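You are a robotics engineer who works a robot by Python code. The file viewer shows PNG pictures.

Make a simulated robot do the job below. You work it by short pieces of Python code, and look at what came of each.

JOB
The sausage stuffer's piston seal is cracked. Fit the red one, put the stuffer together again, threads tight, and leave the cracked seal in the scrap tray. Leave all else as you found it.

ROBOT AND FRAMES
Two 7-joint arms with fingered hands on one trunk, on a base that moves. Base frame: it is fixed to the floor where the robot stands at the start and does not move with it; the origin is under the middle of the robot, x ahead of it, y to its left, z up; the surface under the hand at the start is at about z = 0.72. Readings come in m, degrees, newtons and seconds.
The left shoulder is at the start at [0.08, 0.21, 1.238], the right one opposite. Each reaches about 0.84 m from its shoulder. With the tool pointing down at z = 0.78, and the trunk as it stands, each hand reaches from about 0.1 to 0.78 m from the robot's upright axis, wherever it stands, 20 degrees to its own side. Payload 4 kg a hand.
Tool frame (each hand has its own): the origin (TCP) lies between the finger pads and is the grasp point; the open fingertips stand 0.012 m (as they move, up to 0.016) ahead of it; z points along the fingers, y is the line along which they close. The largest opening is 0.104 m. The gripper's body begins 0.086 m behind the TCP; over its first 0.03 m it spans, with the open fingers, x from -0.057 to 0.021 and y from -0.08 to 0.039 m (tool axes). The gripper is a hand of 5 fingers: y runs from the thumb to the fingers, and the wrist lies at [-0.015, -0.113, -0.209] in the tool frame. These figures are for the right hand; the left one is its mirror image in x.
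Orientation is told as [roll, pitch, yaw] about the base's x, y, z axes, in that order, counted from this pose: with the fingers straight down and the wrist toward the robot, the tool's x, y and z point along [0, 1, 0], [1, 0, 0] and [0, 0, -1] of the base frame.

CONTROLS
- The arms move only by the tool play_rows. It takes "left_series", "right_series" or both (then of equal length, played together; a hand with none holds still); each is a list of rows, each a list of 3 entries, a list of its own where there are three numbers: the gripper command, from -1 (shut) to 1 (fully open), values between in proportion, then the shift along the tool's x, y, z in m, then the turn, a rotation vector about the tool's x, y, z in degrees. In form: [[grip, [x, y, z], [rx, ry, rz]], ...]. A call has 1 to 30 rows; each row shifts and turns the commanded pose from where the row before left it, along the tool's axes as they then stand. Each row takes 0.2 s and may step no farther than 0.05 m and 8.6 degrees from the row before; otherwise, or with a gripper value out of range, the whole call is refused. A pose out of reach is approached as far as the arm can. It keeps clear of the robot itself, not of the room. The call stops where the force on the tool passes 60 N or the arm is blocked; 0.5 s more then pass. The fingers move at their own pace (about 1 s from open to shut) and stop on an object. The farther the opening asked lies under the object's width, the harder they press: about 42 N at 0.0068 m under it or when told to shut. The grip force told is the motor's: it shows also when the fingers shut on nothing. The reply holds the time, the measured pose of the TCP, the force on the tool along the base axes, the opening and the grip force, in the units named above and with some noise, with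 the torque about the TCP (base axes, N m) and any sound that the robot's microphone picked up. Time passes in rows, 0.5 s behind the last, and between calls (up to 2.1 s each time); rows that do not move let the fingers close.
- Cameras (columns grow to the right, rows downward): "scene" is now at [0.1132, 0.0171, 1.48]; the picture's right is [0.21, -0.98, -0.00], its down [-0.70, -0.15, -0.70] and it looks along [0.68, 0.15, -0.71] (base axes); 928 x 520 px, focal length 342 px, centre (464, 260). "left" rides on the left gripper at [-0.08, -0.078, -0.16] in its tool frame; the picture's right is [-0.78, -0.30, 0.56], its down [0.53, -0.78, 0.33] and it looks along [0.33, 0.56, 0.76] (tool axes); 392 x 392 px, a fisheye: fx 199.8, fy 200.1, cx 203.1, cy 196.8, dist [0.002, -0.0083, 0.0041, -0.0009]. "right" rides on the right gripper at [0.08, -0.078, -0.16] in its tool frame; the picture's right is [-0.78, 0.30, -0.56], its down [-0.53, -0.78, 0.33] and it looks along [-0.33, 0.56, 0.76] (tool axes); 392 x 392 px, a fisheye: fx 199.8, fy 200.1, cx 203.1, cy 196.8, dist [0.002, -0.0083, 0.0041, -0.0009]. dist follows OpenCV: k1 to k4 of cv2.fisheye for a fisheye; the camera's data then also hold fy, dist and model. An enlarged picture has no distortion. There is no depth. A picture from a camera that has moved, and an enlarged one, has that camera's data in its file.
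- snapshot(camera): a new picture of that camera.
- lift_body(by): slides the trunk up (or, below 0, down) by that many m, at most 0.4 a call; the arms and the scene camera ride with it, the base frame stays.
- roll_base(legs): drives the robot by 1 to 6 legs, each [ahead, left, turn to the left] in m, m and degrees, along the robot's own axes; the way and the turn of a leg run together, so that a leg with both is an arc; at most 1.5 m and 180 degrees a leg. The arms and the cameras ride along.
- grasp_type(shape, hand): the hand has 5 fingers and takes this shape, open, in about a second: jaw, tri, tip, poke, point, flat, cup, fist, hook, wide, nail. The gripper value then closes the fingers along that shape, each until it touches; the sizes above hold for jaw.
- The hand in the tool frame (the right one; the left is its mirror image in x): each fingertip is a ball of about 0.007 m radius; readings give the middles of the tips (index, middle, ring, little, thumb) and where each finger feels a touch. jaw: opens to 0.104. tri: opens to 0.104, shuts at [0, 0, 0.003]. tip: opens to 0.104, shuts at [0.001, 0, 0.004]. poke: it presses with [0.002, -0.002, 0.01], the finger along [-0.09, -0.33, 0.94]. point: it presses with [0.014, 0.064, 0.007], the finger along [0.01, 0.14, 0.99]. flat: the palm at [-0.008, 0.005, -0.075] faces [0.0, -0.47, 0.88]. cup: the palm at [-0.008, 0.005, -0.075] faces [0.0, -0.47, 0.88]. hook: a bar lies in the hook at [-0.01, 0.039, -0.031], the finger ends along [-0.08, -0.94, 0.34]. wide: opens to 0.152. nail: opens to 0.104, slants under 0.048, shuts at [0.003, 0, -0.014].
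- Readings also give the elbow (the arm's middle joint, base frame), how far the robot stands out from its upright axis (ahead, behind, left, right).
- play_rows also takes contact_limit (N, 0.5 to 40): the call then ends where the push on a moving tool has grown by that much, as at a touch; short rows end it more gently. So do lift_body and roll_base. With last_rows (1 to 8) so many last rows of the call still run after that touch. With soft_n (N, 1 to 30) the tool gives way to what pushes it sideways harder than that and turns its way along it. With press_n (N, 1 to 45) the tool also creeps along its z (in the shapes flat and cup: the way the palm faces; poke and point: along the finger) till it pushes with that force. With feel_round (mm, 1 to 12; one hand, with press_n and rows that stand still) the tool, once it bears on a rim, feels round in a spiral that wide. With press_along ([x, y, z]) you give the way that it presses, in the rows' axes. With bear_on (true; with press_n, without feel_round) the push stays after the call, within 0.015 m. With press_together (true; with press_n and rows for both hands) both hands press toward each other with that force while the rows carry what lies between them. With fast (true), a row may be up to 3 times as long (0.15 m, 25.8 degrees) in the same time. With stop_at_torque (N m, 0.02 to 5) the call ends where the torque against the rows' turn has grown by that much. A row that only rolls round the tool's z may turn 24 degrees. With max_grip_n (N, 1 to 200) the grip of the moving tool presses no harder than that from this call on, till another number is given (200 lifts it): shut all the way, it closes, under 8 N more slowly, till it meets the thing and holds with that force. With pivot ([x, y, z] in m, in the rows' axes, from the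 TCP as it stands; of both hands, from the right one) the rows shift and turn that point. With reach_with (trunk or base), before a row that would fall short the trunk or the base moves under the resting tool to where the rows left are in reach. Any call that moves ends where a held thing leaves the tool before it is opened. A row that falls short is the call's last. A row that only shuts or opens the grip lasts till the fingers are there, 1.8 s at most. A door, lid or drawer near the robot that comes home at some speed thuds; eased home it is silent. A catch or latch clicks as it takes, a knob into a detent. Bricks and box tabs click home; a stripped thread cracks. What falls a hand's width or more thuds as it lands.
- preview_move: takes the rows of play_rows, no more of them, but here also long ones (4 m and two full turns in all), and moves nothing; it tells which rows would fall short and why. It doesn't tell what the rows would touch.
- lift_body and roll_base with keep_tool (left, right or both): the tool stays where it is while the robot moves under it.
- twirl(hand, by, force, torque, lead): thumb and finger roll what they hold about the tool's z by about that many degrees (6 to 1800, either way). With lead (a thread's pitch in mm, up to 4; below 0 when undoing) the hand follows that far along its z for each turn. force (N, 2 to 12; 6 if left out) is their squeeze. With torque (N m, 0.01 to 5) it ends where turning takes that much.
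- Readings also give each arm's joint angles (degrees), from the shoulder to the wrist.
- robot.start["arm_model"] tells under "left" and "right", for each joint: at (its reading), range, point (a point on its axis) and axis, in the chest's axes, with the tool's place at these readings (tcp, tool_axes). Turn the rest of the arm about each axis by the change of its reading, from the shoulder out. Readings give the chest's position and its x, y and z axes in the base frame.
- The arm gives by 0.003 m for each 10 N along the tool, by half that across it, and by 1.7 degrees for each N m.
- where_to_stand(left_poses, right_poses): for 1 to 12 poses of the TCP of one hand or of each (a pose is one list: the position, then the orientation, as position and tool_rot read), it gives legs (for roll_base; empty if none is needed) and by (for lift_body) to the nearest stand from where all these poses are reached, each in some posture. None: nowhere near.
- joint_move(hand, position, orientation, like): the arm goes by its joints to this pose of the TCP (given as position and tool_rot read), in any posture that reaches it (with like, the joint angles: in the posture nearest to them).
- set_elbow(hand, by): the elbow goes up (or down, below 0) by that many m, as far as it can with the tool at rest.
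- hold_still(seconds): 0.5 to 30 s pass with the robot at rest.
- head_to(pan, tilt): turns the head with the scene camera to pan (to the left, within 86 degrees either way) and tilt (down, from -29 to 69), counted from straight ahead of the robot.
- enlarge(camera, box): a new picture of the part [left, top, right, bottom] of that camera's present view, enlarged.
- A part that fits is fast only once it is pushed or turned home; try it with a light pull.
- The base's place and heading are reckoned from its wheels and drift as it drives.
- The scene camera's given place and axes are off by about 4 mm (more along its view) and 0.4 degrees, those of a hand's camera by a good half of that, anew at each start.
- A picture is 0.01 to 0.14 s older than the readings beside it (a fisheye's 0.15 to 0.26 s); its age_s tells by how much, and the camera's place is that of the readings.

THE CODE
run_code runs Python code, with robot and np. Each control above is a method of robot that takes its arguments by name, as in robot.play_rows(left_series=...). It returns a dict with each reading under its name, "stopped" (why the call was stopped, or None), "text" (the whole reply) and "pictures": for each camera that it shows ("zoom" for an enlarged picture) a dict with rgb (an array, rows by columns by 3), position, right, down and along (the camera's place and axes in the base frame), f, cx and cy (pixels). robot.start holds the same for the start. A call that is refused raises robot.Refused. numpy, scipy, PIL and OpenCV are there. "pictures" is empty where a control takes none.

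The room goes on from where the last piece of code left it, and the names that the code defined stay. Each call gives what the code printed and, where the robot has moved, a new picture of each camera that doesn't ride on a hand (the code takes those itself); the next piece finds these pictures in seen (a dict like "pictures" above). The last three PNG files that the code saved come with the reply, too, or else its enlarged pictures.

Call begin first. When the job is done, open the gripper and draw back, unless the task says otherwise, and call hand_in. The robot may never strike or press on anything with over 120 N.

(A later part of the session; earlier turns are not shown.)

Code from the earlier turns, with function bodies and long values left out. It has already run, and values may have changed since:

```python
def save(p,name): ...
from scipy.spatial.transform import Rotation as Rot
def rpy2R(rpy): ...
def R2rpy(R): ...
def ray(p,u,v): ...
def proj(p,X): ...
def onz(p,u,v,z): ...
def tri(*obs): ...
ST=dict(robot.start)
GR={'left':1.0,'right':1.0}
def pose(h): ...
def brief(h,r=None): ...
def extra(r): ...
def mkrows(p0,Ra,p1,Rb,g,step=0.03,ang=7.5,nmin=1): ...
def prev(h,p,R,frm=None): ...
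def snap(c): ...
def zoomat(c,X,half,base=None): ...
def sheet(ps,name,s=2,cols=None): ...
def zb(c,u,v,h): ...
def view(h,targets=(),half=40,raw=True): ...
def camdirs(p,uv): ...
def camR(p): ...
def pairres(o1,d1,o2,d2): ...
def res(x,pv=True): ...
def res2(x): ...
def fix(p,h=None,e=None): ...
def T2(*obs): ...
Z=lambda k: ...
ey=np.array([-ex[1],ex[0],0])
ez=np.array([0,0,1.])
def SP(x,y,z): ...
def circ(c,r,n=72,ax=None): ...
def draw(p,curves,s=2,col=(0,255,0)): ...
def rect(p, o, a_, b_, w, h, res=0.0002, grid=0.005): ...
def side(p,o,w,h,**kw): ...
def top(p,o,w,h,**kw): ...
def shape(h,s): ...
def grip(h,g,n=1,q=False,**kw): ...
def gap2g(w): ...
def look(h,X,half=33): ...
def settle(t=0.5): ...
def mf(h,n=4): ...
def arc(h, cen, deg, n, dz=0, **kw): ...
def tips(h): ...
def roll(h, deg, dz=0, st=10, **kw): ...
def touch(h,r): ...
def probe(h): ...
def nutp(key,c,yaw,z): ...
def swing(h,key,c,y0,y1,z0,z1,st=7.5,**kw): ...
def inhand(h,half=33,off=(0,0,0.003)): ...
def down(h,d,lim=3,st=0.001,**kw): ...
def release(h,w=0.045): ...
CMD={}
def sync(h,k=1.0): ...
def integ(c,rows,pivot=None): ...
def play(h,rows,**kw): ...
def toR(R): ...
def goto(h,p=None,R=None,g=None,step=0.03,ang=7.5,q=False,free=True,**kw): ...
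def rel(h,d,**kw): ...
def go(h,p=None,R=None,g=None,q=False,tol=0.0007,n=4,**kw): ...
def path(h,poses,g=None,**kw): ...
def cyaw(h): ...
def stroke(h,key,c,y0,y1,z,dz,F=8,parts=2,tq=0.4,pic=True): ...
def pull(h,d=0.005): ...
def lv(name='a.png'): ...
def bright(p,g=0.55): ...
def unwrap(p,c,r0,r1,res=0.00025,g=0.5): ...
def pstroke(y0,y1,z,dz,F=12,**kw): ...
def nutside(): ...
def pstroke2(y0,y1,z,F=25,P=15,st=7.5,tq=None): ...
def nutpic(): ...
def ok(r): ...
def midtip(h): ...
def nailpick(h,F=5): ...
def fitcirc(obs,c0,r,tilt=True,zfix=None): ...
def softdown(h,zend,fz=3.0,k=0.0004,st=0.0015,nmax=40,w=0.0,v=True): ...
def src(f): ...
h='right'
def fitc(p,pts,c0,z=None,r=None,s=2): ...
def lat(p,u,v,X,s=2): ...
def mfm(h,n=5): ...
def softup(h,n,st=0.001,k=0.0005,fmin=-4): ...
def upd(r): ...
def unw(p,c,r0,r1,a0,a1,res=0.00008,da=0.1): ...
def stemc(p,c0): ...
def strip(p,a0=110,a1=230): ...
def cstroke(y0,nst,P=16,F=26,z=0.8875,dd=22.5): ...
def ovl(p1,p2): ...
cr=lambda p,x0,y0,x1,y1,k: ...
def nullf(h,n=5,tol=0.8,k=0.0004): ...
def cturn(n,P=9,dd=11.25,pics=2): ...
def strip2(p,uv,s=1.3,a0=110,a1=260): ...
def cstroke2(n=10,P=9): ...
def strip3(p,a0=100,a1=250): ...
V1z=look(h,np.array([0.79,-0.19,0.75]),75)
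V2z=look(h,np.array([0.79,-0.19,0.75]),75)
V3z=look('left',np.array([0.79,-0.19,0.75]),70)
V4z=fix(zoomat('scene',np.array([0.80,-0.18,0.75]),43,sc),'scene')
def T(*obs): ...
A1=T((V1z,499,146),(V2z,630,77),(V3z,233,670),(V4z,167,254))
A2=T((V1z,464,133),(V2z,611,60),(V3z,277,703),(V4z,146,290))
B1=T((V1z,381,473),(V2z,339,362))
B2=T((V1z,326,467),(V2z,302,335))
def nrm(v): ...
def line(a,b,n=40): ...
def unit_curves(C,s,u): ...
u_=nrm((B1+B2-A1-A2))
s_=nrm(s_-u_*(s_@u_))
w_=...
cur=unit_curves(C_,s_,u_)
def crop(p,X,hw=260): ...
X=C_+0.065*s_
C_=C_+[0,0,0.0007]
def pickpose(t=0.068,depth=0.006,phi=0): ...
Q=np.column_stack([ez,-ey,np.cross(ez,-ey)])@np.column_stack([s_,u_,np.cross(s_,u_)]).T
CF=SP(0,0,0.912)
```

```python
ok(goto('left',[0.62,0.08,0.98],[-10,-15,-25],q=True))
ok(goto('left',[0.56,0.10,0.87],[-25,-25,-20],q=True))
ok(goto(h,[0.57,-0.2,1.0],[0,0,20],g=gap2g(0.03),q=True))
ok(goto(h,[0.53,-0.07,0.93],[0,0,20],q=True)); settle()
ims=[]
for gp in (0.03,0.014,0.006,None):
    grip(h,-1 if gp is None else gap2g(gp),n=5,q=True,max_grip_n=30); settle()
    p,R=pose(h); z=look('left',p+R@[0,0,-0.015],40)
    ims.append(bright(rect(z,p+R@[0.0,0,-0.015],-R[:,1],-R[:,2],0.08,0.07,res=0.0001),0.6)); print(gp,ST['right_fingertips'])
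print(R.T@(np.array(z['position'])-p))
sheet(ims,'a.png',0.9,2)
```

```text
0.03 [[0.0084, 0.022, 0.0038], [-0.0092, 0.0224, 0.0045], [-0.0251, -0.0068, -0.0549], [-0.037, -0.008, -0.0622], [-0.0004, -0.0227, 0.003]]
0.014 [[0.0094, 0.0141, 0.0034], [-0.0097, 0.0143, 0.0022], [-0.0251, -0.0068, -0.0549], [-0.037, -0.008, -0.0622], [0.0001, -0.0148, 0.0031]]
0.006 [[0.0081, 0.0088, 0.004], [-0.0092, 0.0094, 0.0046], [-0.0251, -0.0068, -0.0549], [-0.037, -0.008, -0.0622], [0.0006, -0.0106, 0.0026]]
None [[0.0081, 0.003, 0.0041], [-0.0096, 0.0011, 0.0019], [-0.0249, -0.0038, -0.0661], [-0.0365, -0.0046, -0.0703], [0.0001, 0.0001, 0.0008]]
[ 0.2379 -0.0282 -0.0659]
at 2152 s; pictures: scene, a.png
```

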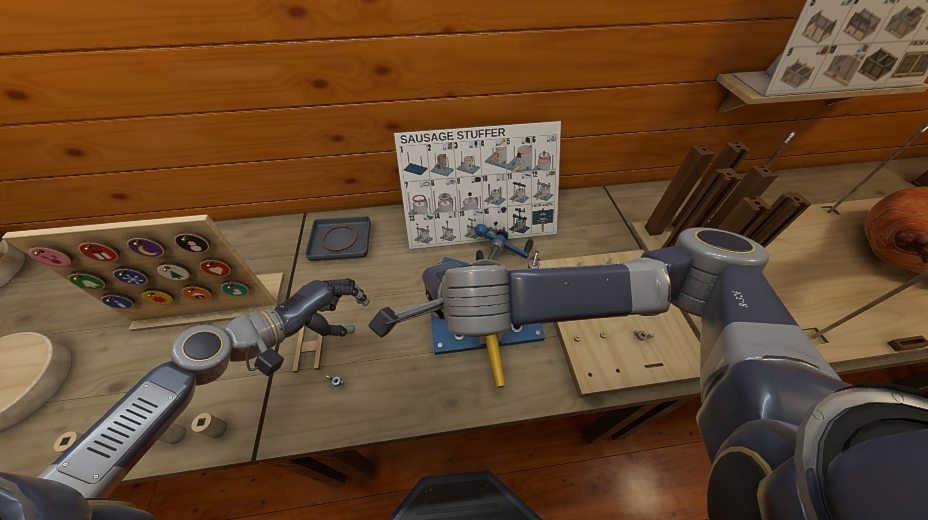

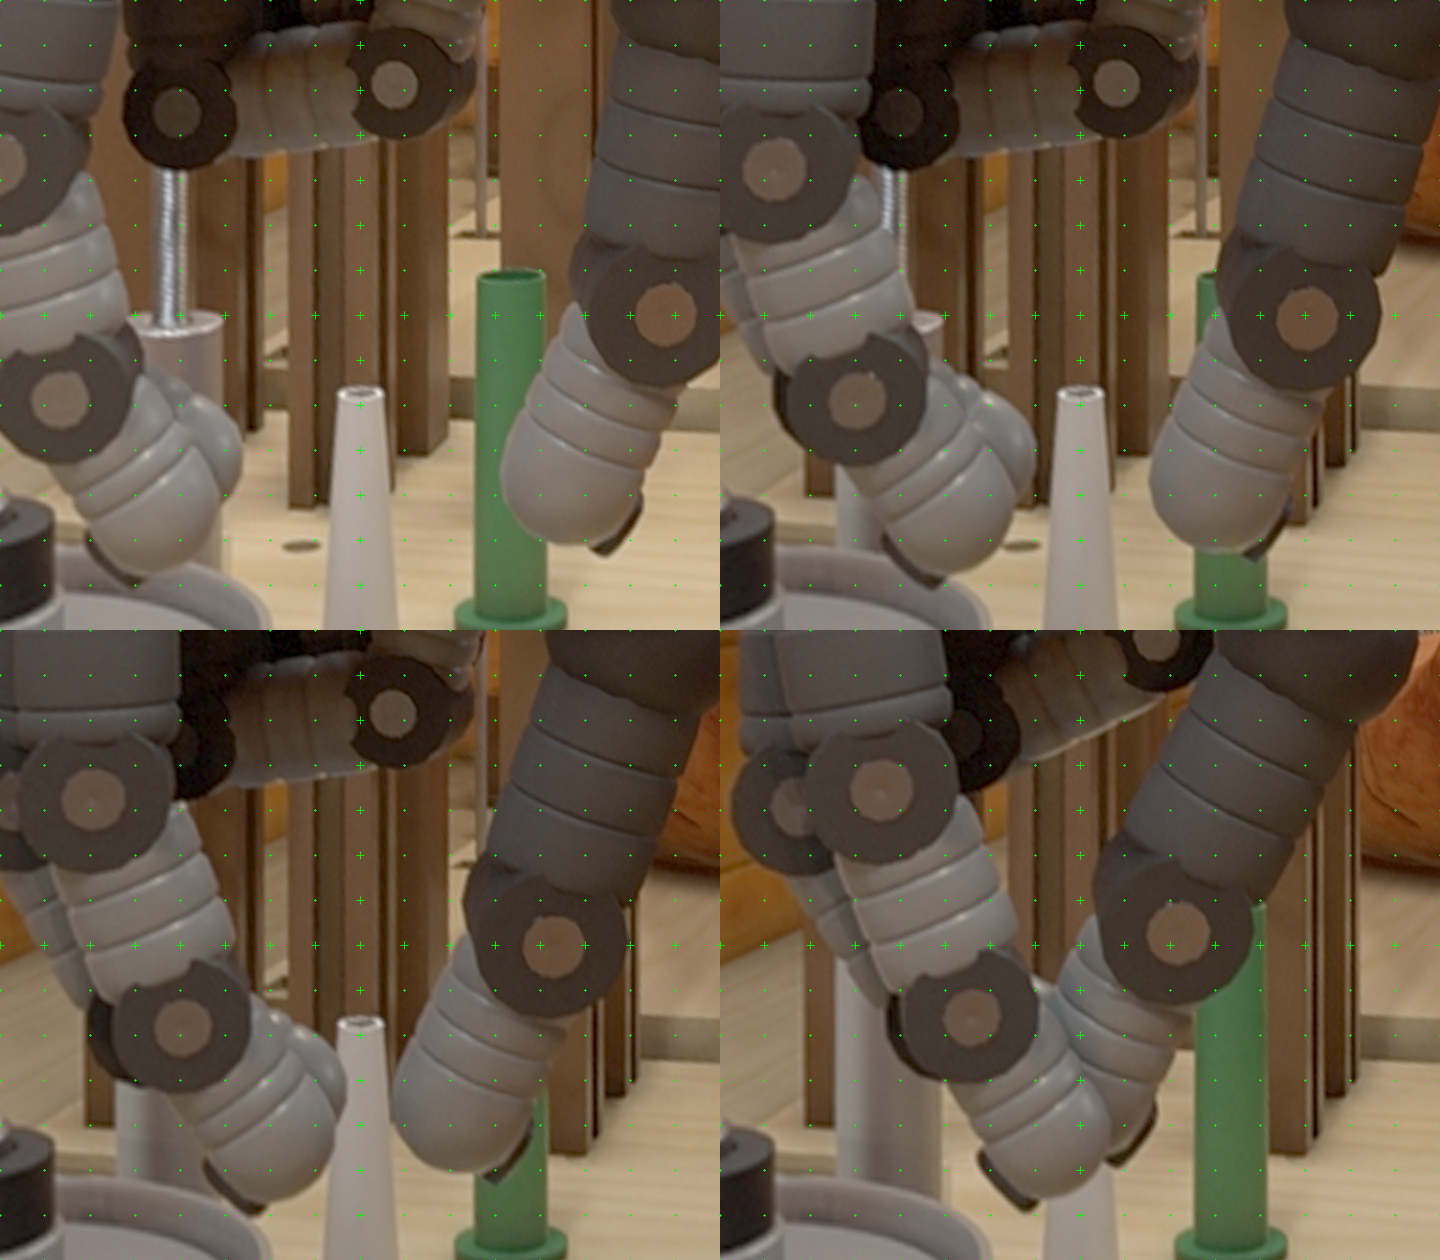

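```python
grip(h,gap2g(0.04),n=3,q=True)
ok(goto(h,[0.56,-0.2,1.06],[0,0,30],q=True))
ok(goto('left',[0.56,0.12,0.95],[-25,-25,-20],q=True))
ok(goto(h,[0.70,-0.2,1.08],[0,5,60],q=True))
r=upd(robot.lift_body(by=-0.05,keep_tool='both')); sync(h); sync('left'); print(ST['chest position'],r['stopped'])
PHI=10; TT=0.064
pp,Rp=pickpose(TT,0.0,PHI)
ok(goto(h,pp+[0,0,0.2],Rp)); print(ST['right_joint angles'],ST['right_elbow'])
print(prev(h,pp,Rp)['text'])
pu=CF+Q@(pp-C_); Ru=Q@Rp
rows=mkrows(*pose(h),np.array([0.78,-0.18,1.06]),Rp,1,0.1,20)+mkrows(np.array([0.78,-0.18,1.06]),Rp,pu+[0.03,0,0.08],Ru,1,0.1,10)+mkrows(pu+[0.03,0,0.08],Ru,pu,Ru,1,0.03,10)
print(robot.preview_move(right_series=rows)['text'])
```

```text
[0.134, -0.1116, 1.1645] None
right t 2162.3 p [0.8081, -0.174, 0.9504] rot [-3.0, 9.8, 66.6] F [-0.3, -0.2, 0.1] M [-0.02, -0.01, 0.0] gap 0.0398 gf 0.1 stop: None
[17.7, 84.9, -69.9, 39.8, 87.2, -76.3, -42.9] [0.5201, -0.3913, 1.1288]
every row is in reach
right fingertips at the last pose, as now bent (base frame): [[0.81, -0.148, 0.739], [0.826, -0.155, 0.739], [0.829, -0.182, 0.804], [0.839, -0.186, 0.812], [0.796, -0.201, 0.75]]
every row is in reach
right fingertips at the last pose, as now bent (base frame): [[0.651, -0.125, 0.967], [0.651, -0.125, 0.985], [0.595, -0.163, 1.001], [0.589, -0.165, 1.012], [0.655, -0.18, 0.976]]
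at 2162 s; pictures: scene
```

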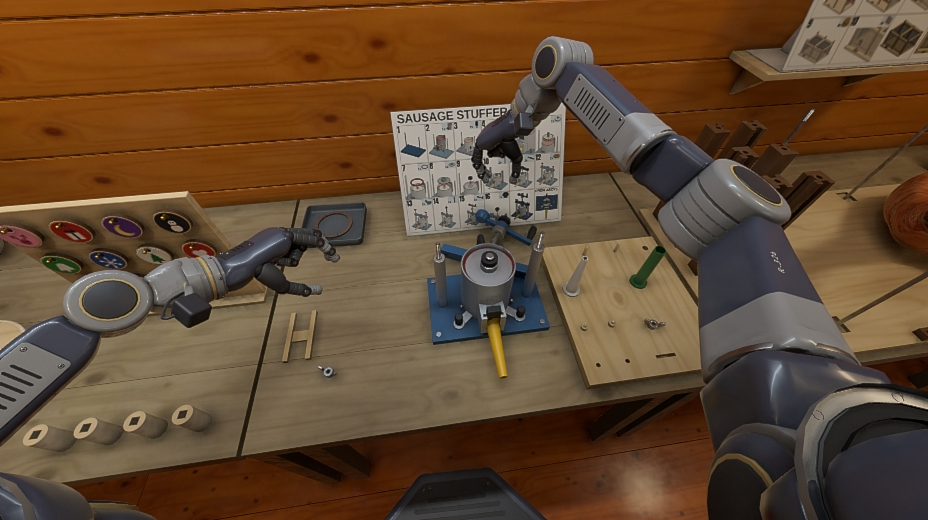

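```python
ok(goto(h,[0.78,-0.18,1.03],Rp,q=True)); print(ST['right_joint angles'],ST['right_elbow'])
p0=np.array([0.78,-0.18,1.03]); p1=pu+[0.03,0,0.075]
from scipy.spatial.transform import Slerp
sl=Slerp([0,1],Rot.from_matrix([Rp,Ru]))
for t in (0.25,0.5,0.75,1.0):
    ok(goto(h,p0+(p1-p0)*t,sl(t).as_matrix(),ang=5,q=True)); print(ST['time_s'],ST['right_joint angles'],ST['right_elbow'])
ok(goto(h,pu+[0,0,0.045],Ru,step=0.01)); settle(); print(ST['right_joint angles'],ST['right_elbow'],mfm(h,3))
a=fix(snap(h),h); b=fix(snap('left'),'left')
cur=unit_curves(CF+[0,0,0.045],ez,-ey)
sheet([draw(a,cur),draw(b,cur)],'a.png',1)
```

```text
[21.9, 91.1, -67.1, 48.4, 89.0, -84.1, -35.9] [0.5193, -0.4127, 1.1633]
2164.7 [35.2, 87.3, -69.9, 80.8, 77.7, -69.6, -30.1] [0.4853, -0.477, 1.1412]
2166.0 [45.0, 79.8, -75.0, 103.4, 56.1, -56.0, -27.9] [0.4516, -0.5158, 1.109]
2167.6 [53.9, 69.0, -82.9, 116.9, 29.9, -42.7, -30.6] [0.4074, -0.5344, 1.0507]
2169.0 [66.3, 53.4, -95.1, 120.1, 5.2, -20.4, -41.9] [0.3364, -0.5298, 0.9853]
right t 2170.3 p [0.6513, -0.1513, 1.0222] rot [-90.3, -0.1, 94.5] F [0.9, -0.1, -0.3] M [-0.03, -0.03, -0.02] gap 0.0398 gf 0.1 stop: None
[75.8, 46.2, -105.4, 122.9, -1.1, -17.4, -44.9] [0.2938, -0.5265, 0.9568] (array([0.5 , 0.33, 0.27]), array([-0.007, -0.003, -0.023]))
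at 2172 s; pictures: scene, a.png
```

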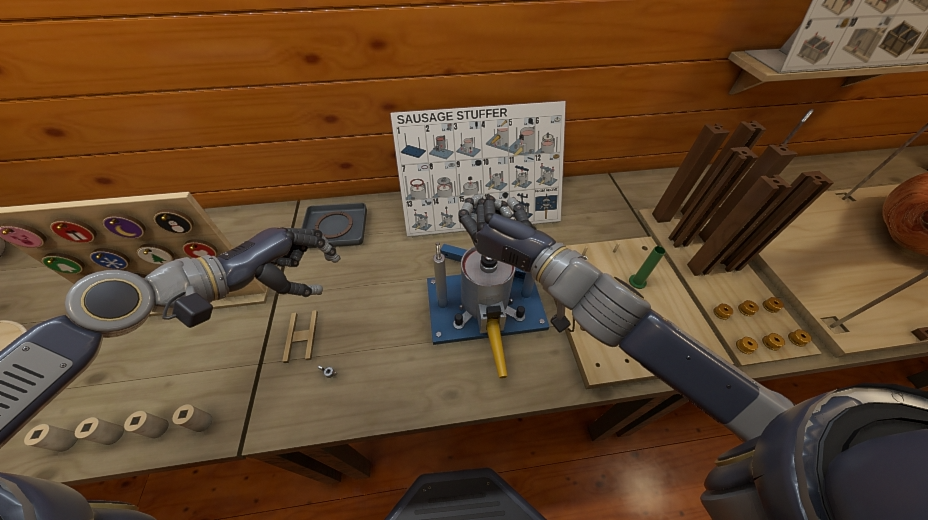

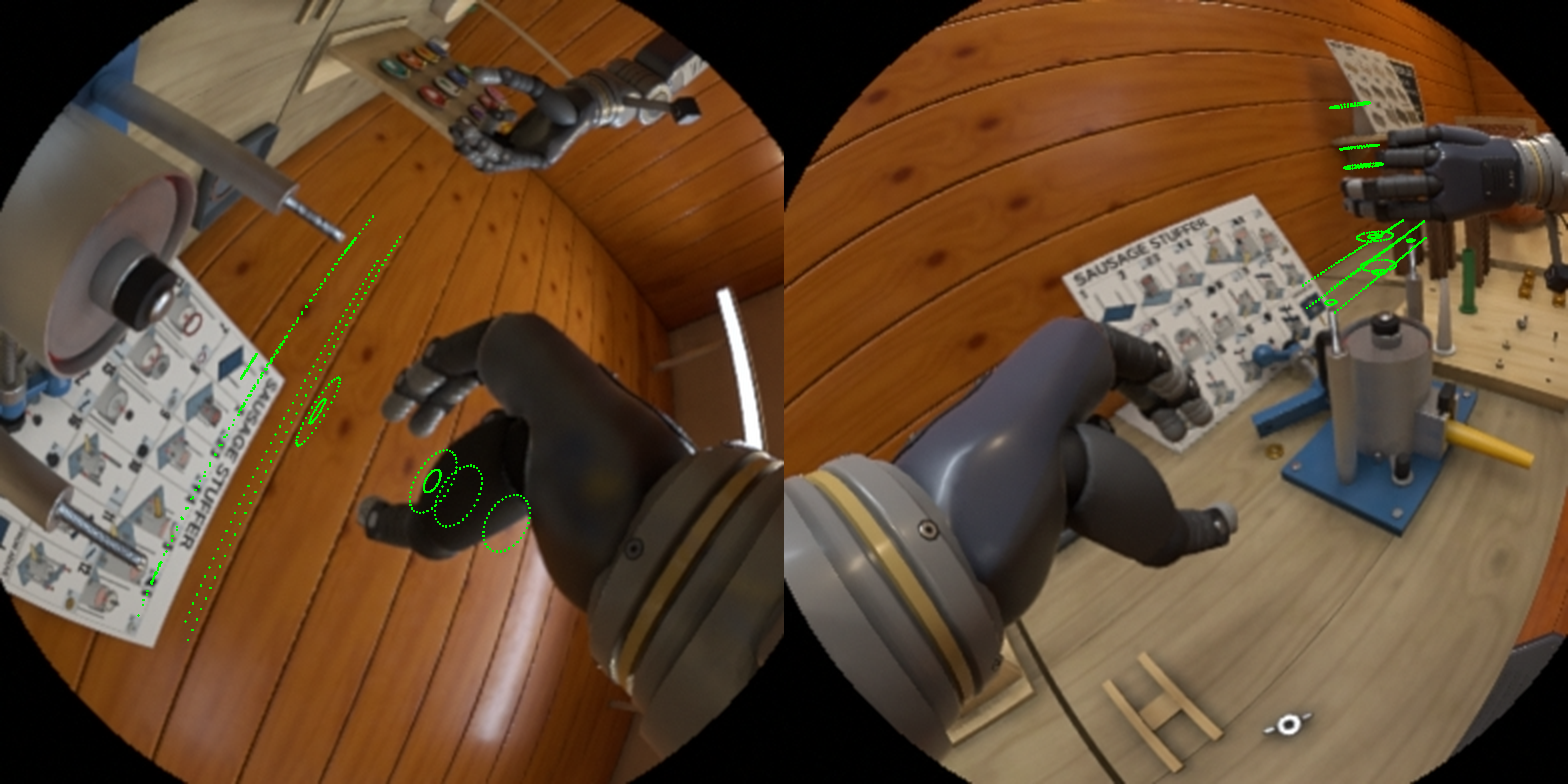

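```python
ok(goto(h,p1,Ru,q=True))
for t in (0.75,0.5,0.25,0.0): ok(goto(h,p0+(p1-p0)*t,sl(t).as_matrix(),ang=7,q=True))
ok(goto(h,pp+[0,0,0.16],Rp,g=gap2g(0.036))); print(ST['right_joint angles'],ST['right_elbow'])
ok(goto('left',[0.66,0.13,0.92],[-25,-20,-35],q=True))
ok(goto('left',[0.76,0.10,0.85],[-30,-20,-50])); print(ST['left_elbow'])
go(h,pp+[0,0,0.045],Rp,n=2,step=0.01,contact_limit=4)
a=look(h,C_+TT*s_,50); b=look('left',C_+TT*s_+[0,0,0.02],45)
cur=unit_curves(C_,s_,u_)
sheet([draw(a,cur+[pp]),draw(b,cur+[pp])],'a.png',1); print(b['position'])
```

```text
right t 2179.1 p [0.8078, -0.1761, 0.908] rot [-2.9, 10.0, 66.2] F [-0.2, -0.3, -0.3] M [-0.02, -0.02, 0.01] gap 0.0337 gf 0.1 stop: None
[18.2, 80.4, -72.0, 39.9, 86.4, -71.7, -44.1] [0.5166, -0.3931, 1.1101]
left t 2182.3 p [0.752, 0.102, 0.8573] rot [-29.3, -19.9, -48.7] F [-0.5, 0.1, 0.3] M [0.01, 0.01, -0.02] gap 0.0376 gf 0.1 stop: None
   > left hand out of reach, approached as far as the arm can: row 5 (row 5: joint 4 at its end (1 is at the shoulder); short by 0.013 m and 2.0 degrees)
   > left joints allow a turn about the tool's z of: [0.0, -140.0]
Traceback (most recent call last):
  File "code153", line 5, in <module>
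    ok(goto('left',[0.76,0.10,0.85],[-30,-20,-50])); print(ST['left_elbow'])
    ~~^^^^^^^^^^^^^^^^^^^^^^^^^^^^^^^^^^^^^^^^^^^^^
  File "code64", line 3, in ok
    if r['stopped'] or 'out of reach' in r['text']: raise RuntimeError('stopped: %s'%r['stopped'])
                                                    ^^^^^^^^^^^^^^^^^^^^^^^^^^^^^^^^^^^^^^^^^^^^^^
RuntimeError: stopped: None
at 2182 s; pictures: scene
```

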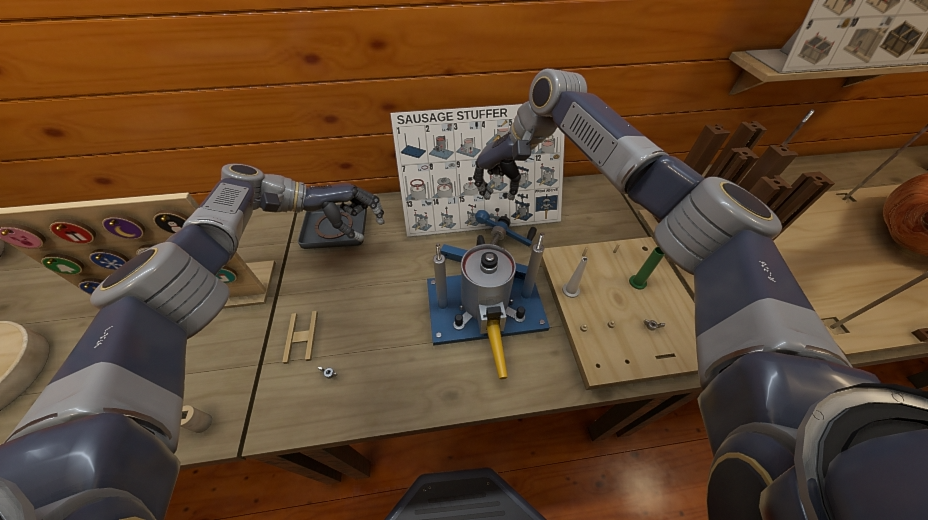

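```python
ok(goto('left',[0.73,0.07,0.86],[-25,-22,-40])); print(ST['left_elbow'])
go(h,pp+[0,0,0.045],Rp,n=2,step=0.01,contact_limit=4)
a=look(h,C_+TT*s_,50); b=look('left',C_+TT*s_+[0,0,0.02],45)
cur=unit_curves(C_,s_,u_)
sheet([draw(a,cur+[pp]),draw(b,cur+[pp])],'a.png',1); print(b['position'])
```

```text
left t 2183.4 p [0.727, 0.0706, 0.8607] rot [-25.4, -21.9, -39.9] F [0.3, 0.5, 0.6] M [-0.04, 0.03, -0.01] gap 0.0376 gf 0.1 stop: None
[0.3647, 0.3122, 1.0289]
right t 2190.8 p [0.809, -0.1746, 0.7951] rot [-2.8, 10.0, 66.6] F [-0.5, 0.3, 0.2] M [0.01, 0.02, -0.02] gap 0.0338 gf 0.0 stop: None
   err mm [-0.1  0.8  1.7] iters 2
[0.6188 0.1583 0.9948]
at 2191 s; pictures: scene, a.png
```

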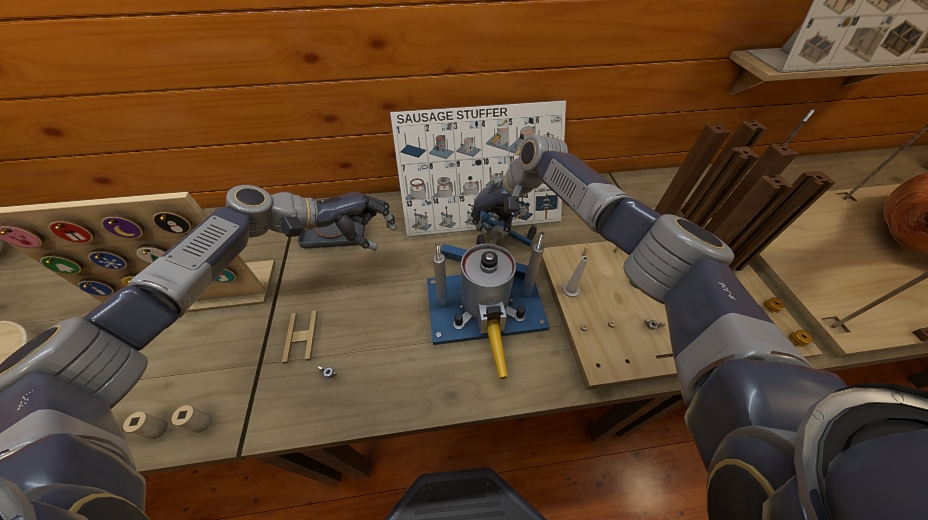

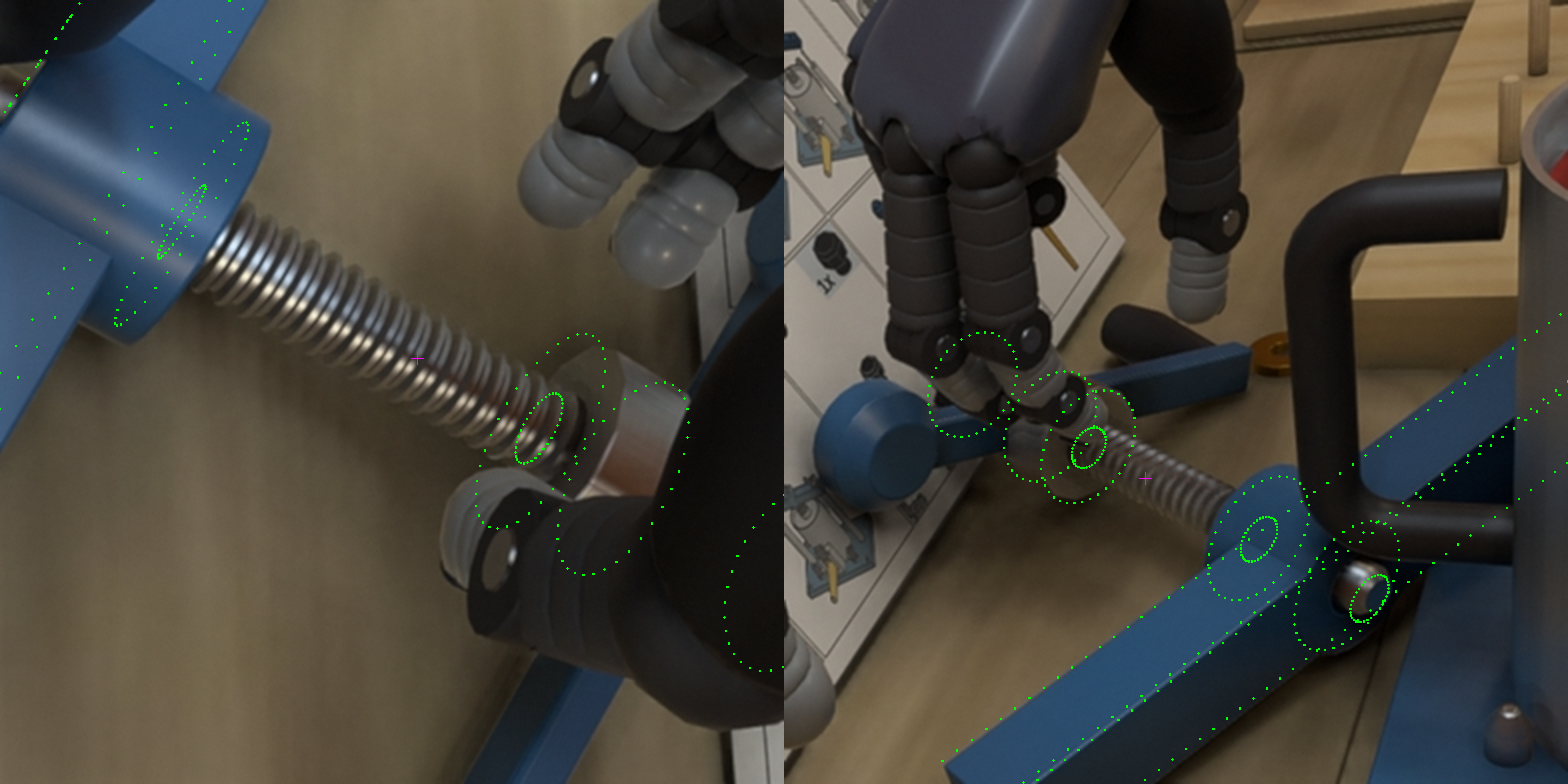

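```python
sync(h,0.5)
r=goto(h,pp+[0,0,0.008],Rp,step=0.004,contact_limit=3); ok(r)
go(h,pp-[0,0,0.0005],Rp,n=2,step=0.002,contact_limit=3)
print(ST.get('right_touch'),mf(h))
a=inhand(h,40); b=look('left',C_+TT*s_,40)
p,R=pose(h)
sheet([draw(a,[p,line(p-0.04*R[:,0],p+0.04*R[:,0],20)]),draw(b,[p]+list(tips(h)))],'a.png',1)
```

```text
right t 2193.3 p [0.8092, -0.1767, 0.7575] rot [-2.8, 10.0, 66.6] F [-0.2, 0.6, 0.3] M [0.0, 0.01, 0.04] gap 0.0338 gf 0.1 stop: None
right t 2198.2 p [0.8103, -0.1743, 0.7485] rot [-2.8, 10.0, 66.6] F [0.2, 0.2, -0.4] M [-0.01, -0.02, -0.01] gap 0.0338 gf 0.1 stop: None
   err mm [1.2 1.1 0.6] iters 2
[[0.0087, 0.0143, 0.0038], [-0.0046, 0.0133, 0.0038], None, None, [0.0004, -0.0155, 0.0026]] [-0.21 -0.23  0.27]
at 2199 s; pictures: scene, a.png
```

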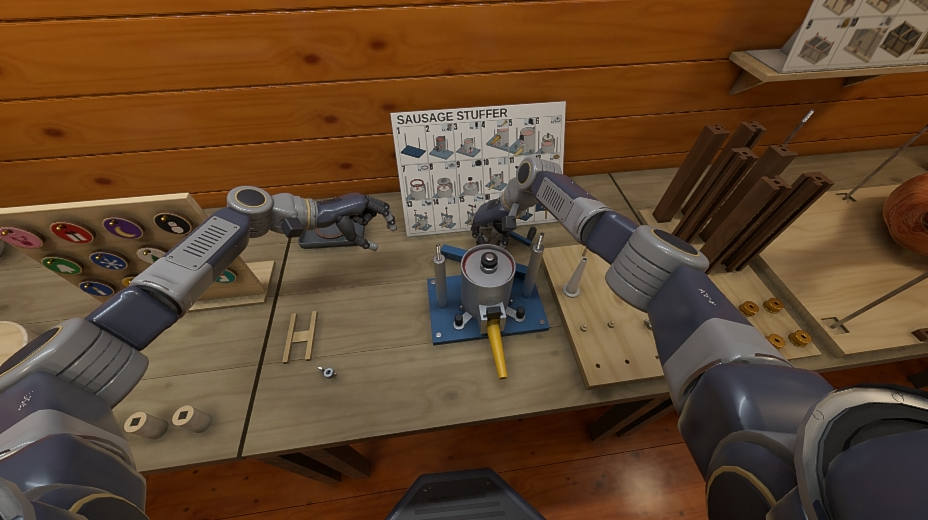

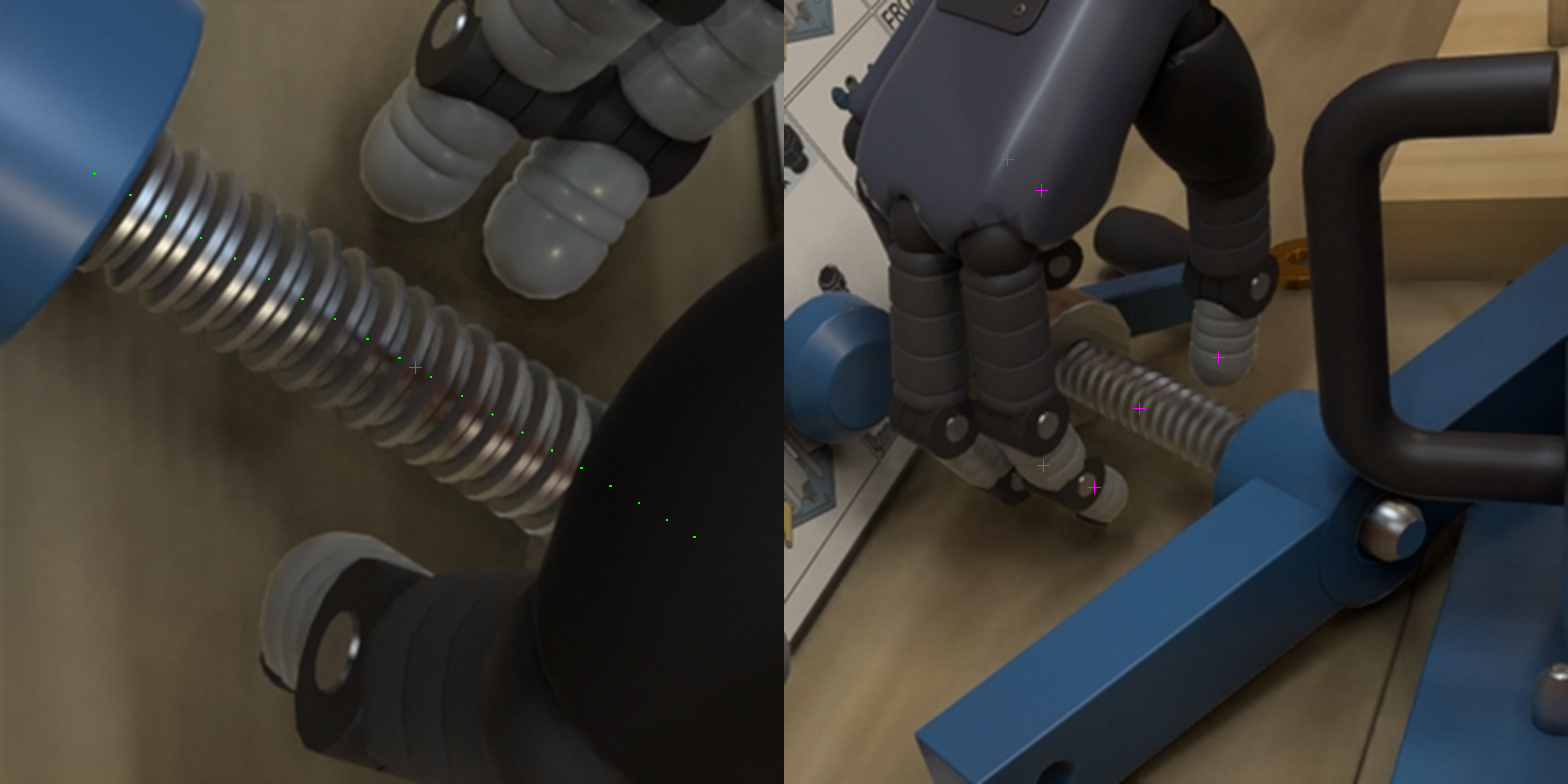

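```python
sync(h); play(h,[[GR[h],[0,-0.001,0.0015],[0,0,0]]]); settle(); brief(h)
grip(h,-1,n=4,max_grip_n=8); 
grip(h,-1,n=4,max_grip_n=25); print(ST['right_fingertips'])
a=inhand(h,40); b=look('left',C_+TT*s_,40)
sheet([a,b],'a.png',2)
```

```text
right t 2199.9 p [0.809, -0.1762, 0.7469] rot [-2.8, 10.0, 66.6] F [0.9, -0.3, -0.4] M [0.02, 0.01, -0.01] gap 0.0338 gf 0.1 stop: None
right t 2202.7 p [0.8087, -0.1755, 0.7465] rot [-2.7, 10.0, 66.6] F [-0.9, 1.0, -1.4] M [0.0, 0.0, -0.02] gap 0.0095 gf 7.9 stop: None
   > left_mean force: [0.04, 0.02, -0.06]
   > right_mean force: [0.35, 0.85, -0.22]
   > right_touch: [[0.0091, 0.006, -0.0004], [-0.0099, 0.006, 0.0005], -, -, [0.0014, -0.008, 0.0014]]
   > right joints allow a turn about the tool's z of: [110.0, -10.0]
right t 2203.7 p [0.8102, -0.1779, 0.7452] rot [-3.0, 10.1, 66.5] F [-0.5, 0.0, -4.8] M [-0.05, -0.02, -0.02] gap 0.0065 gf 25.6 stop: None
   > left_mean force: [-0.08, 0.24, -0.02]
   > right_mean force: [-0.3, 0.52, -2.77]
   > right_touch: [[0.0028, 0.007, -0.0073], [-0.0051, 0.006, -0.0047], -, -, [-0.001, -0.0053, -0.0059]]
   > right joints allow a turn about the tool's z of: [110.0, -10.0]
[[0.0029, 0.0056, 0.003], [-0.0086, 0.0041, 0.0022], [-0.0253, -0.0039, -0.0663], [-0.036, -0.0059, -0.0703], [-0.0004, -0.0078, 0.0004]]
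at 2204 s; pictures: scene, a.png
```

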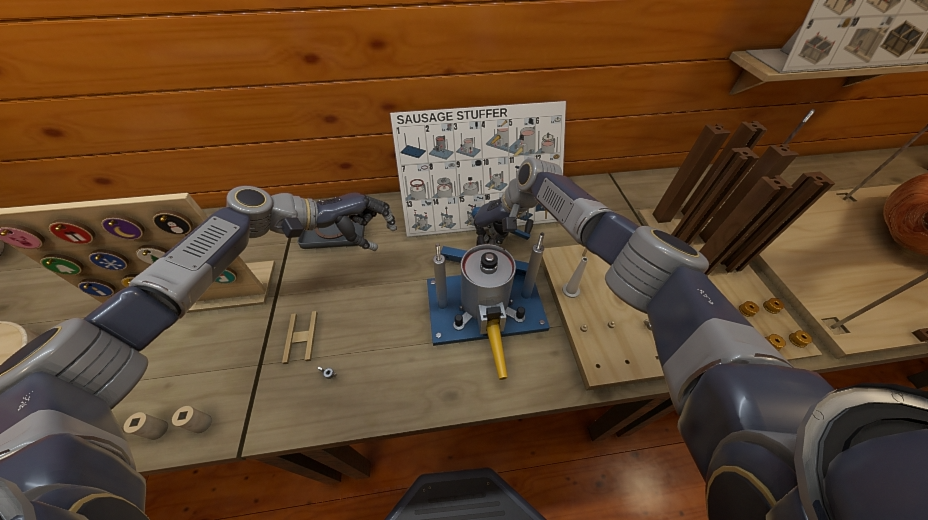

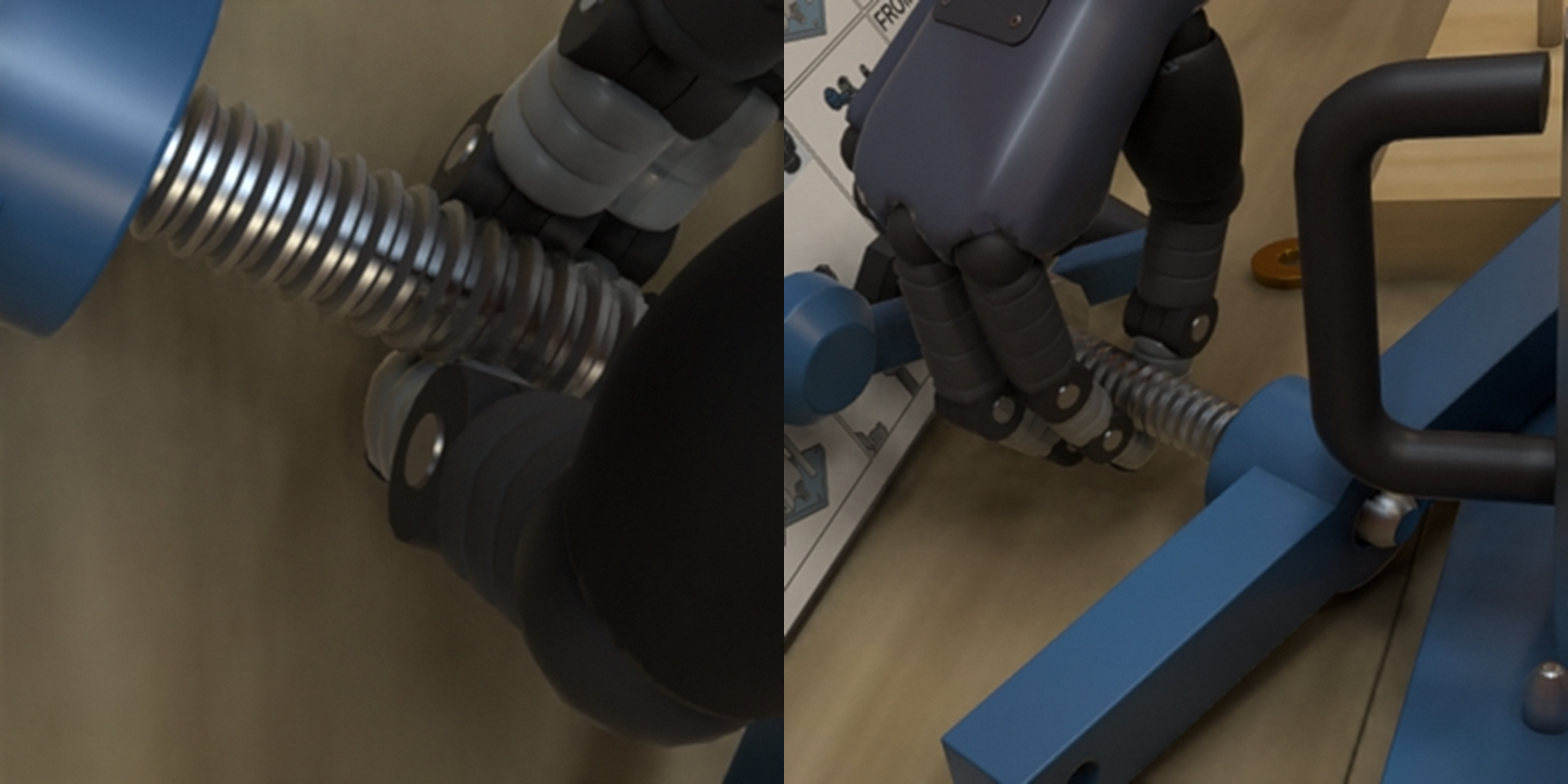

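```python
sync(h)
for i in range(3):
    play(h,[[-1,(CMD[h][1].T@np.array([0.0005,-0.0005,0.0012])).tolist(),[0,0,0]]]*2)
    print(np.round(pose(h)[0],4),mfm(h,2),ST['right_finger_gap'])
print(ST['right_touch'],ST['right_fingertips'])
a=inhand(h,60); b=look('left',C_+0.05*s_,55)
sheet([a,b],'a.png',2)
```

```text
[ 0.8105 -0.1785  0.747 ] (array([ 0.1 ,  0.2 , -4.55]), array([-0.085, -0.1  ,  0.025])) 0.0017
[ 0.8114 -0.1787  0.75  ] (array([-0.25,  0.15, -8.4 ]), array([-0.065, -0.115,  0.02 ])) 0.0003
[ 0.8134 -0.1811  0.7559] (array([ 2.75, -0.55, -9.45]), array([-0.09 , -0.17 , -0.025])) 0.0003
[[0.0111, 0.0064, -0.009], [-0.0058, 0.0034, -0.0033], [-0.0293, 0.0118, -0.0325], None, [0.0003, -0.0049, -0.007]] [[0.0105, 0.0052, 0.0041], [-0.0077, 0.0016, 0.0021], [-0.0246, -0.0043, -0.0656], [-0.036, -0.0059, -0.0703], [0.0003, -0.0064, 0.001]]
at 2210 s; pictures: scene, a.png
```

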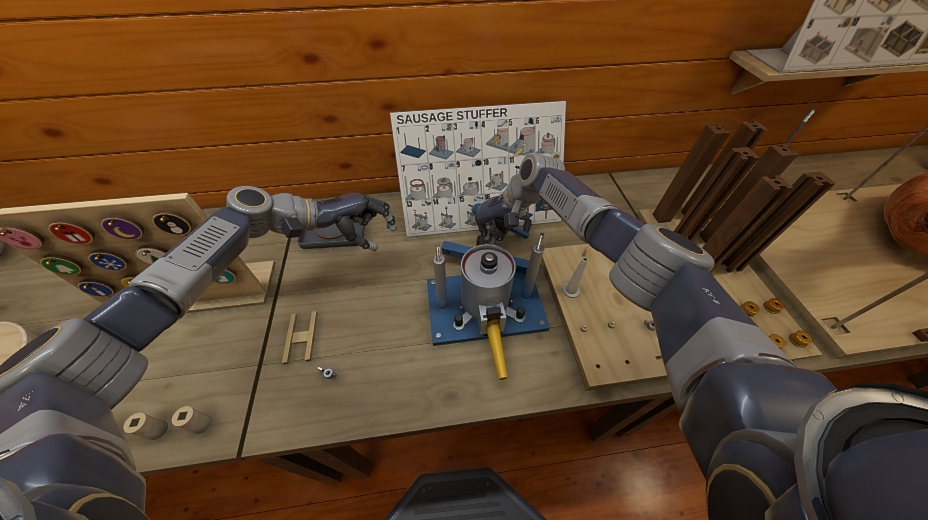

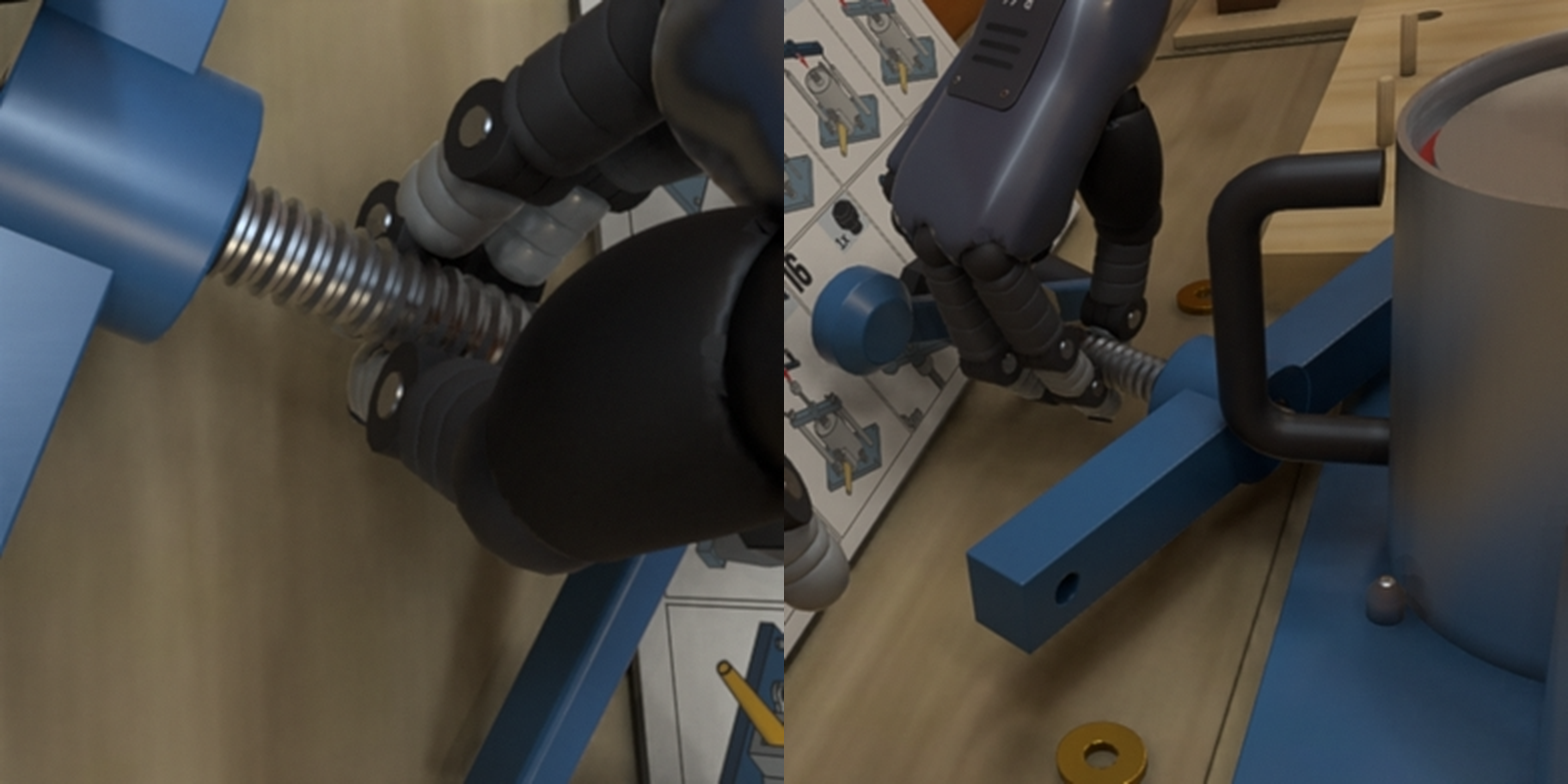

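```python
def mv(h,d,n=2):
    return play(h,[[GR[h],(CMD[h][1].T@np.array(d,float)/n).tolist(),[0,0,0]]]*n)
for d in ([0.003,-0.004,0],[0.003,-0.005,0.001],[0.002,-0.005,0.002]):
    mv(h,d); print(np.round(pose(h)[0],4),np.round(mf(h,3),1),ST['right_moment'],ST['right_finger_gap'])
print(ST['right_touch'])
a=look(h,C_+[0.0,-0.01,0.025],75); b=look('left',C_+0.05*s_+[0,-0.01,0.02],55)
sheet([a,b],'a.png',2)
```

```text
[ 0.8157 -0.1834  0.7548] [ 0.   0.  -8.7] [-0.08, -0.13, 0.0] 0.0003
[ 0.8185 -0.1893  0.7559] [-0.3 -0.  -8.7] [-0.1, -0.12, 0.02] 0.0003
[ 0.8203 -0.1935  0.7573] [ 0.   0.2 -9. ] [-0.05, -0.1, -0.02] 0.0003
[[0.0094, 0.0071, -0.0089], [-0.0071, 0.0043, -0.0036], [-0.0294, 0.011, -0.0317], None, [-0.0008, -0.0063, -0.0072]]
at 2215 s; pictures: scene, a.png
```

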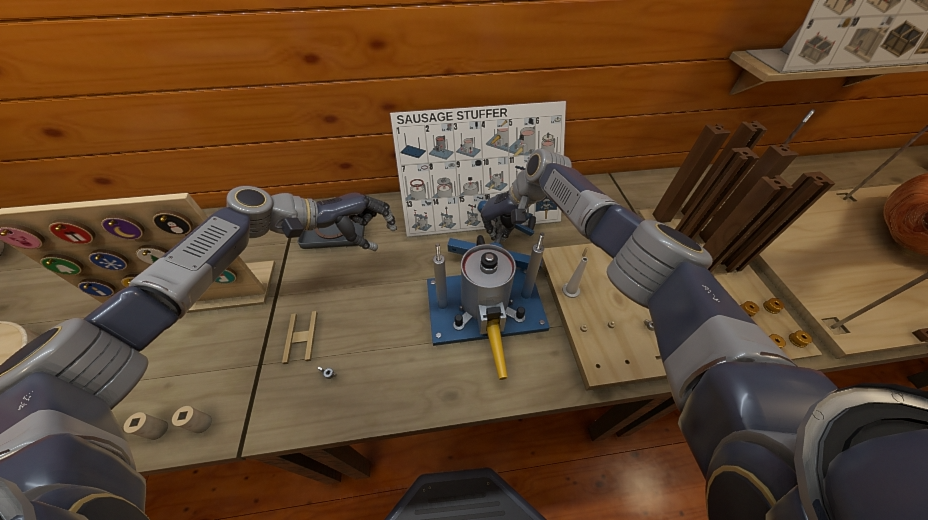

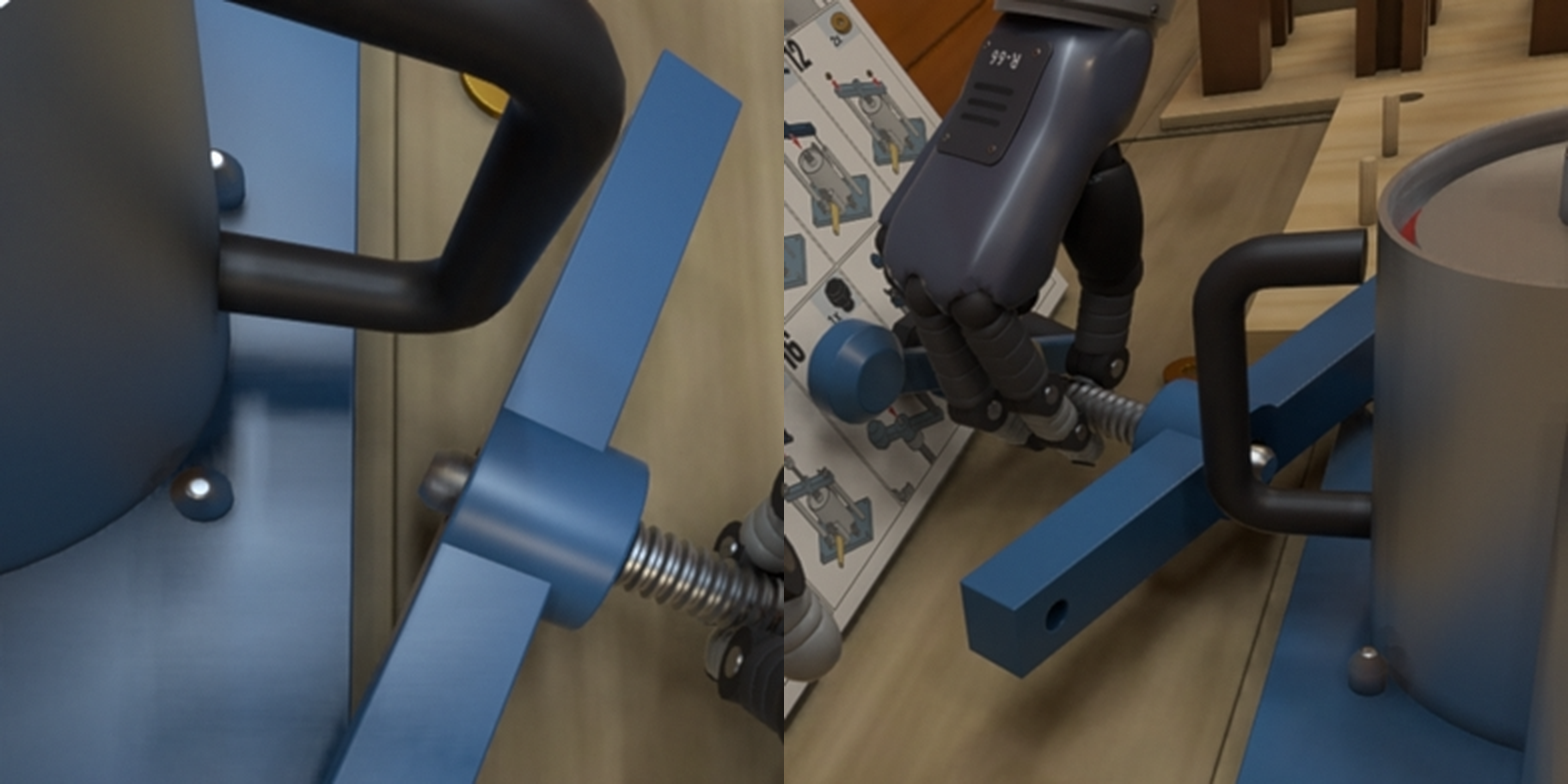

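```python
a0=fix(snap(h),h); z0=zb(h,150,190,100)
settle(6); print(ST['right_touch'],ST['right_fingertips'],ST['right_gripper_force'])
z1=zb(h,150,190,100)
sheet([z1,ovl(z0,z1)],'a.png',2)
```

```text
[[0.0086, 0.0067, -0.0093], [-0.0082, 0.003, -0.0039], [-0.0303, 0.012, -0.0319], None, [-0.001, -0.0058, -0.0066]] [[0.0083, 0.0028, 0.0036], [-0.0089, 0.0003, 0.0024], [-0.0255, -0.0038, -0.0658], [-0.036, -0.0059, -0.0703], [-0.0007, -0.0068, 0.0026]] 24.8
at 2221 s; pictures: scene, a.png
```

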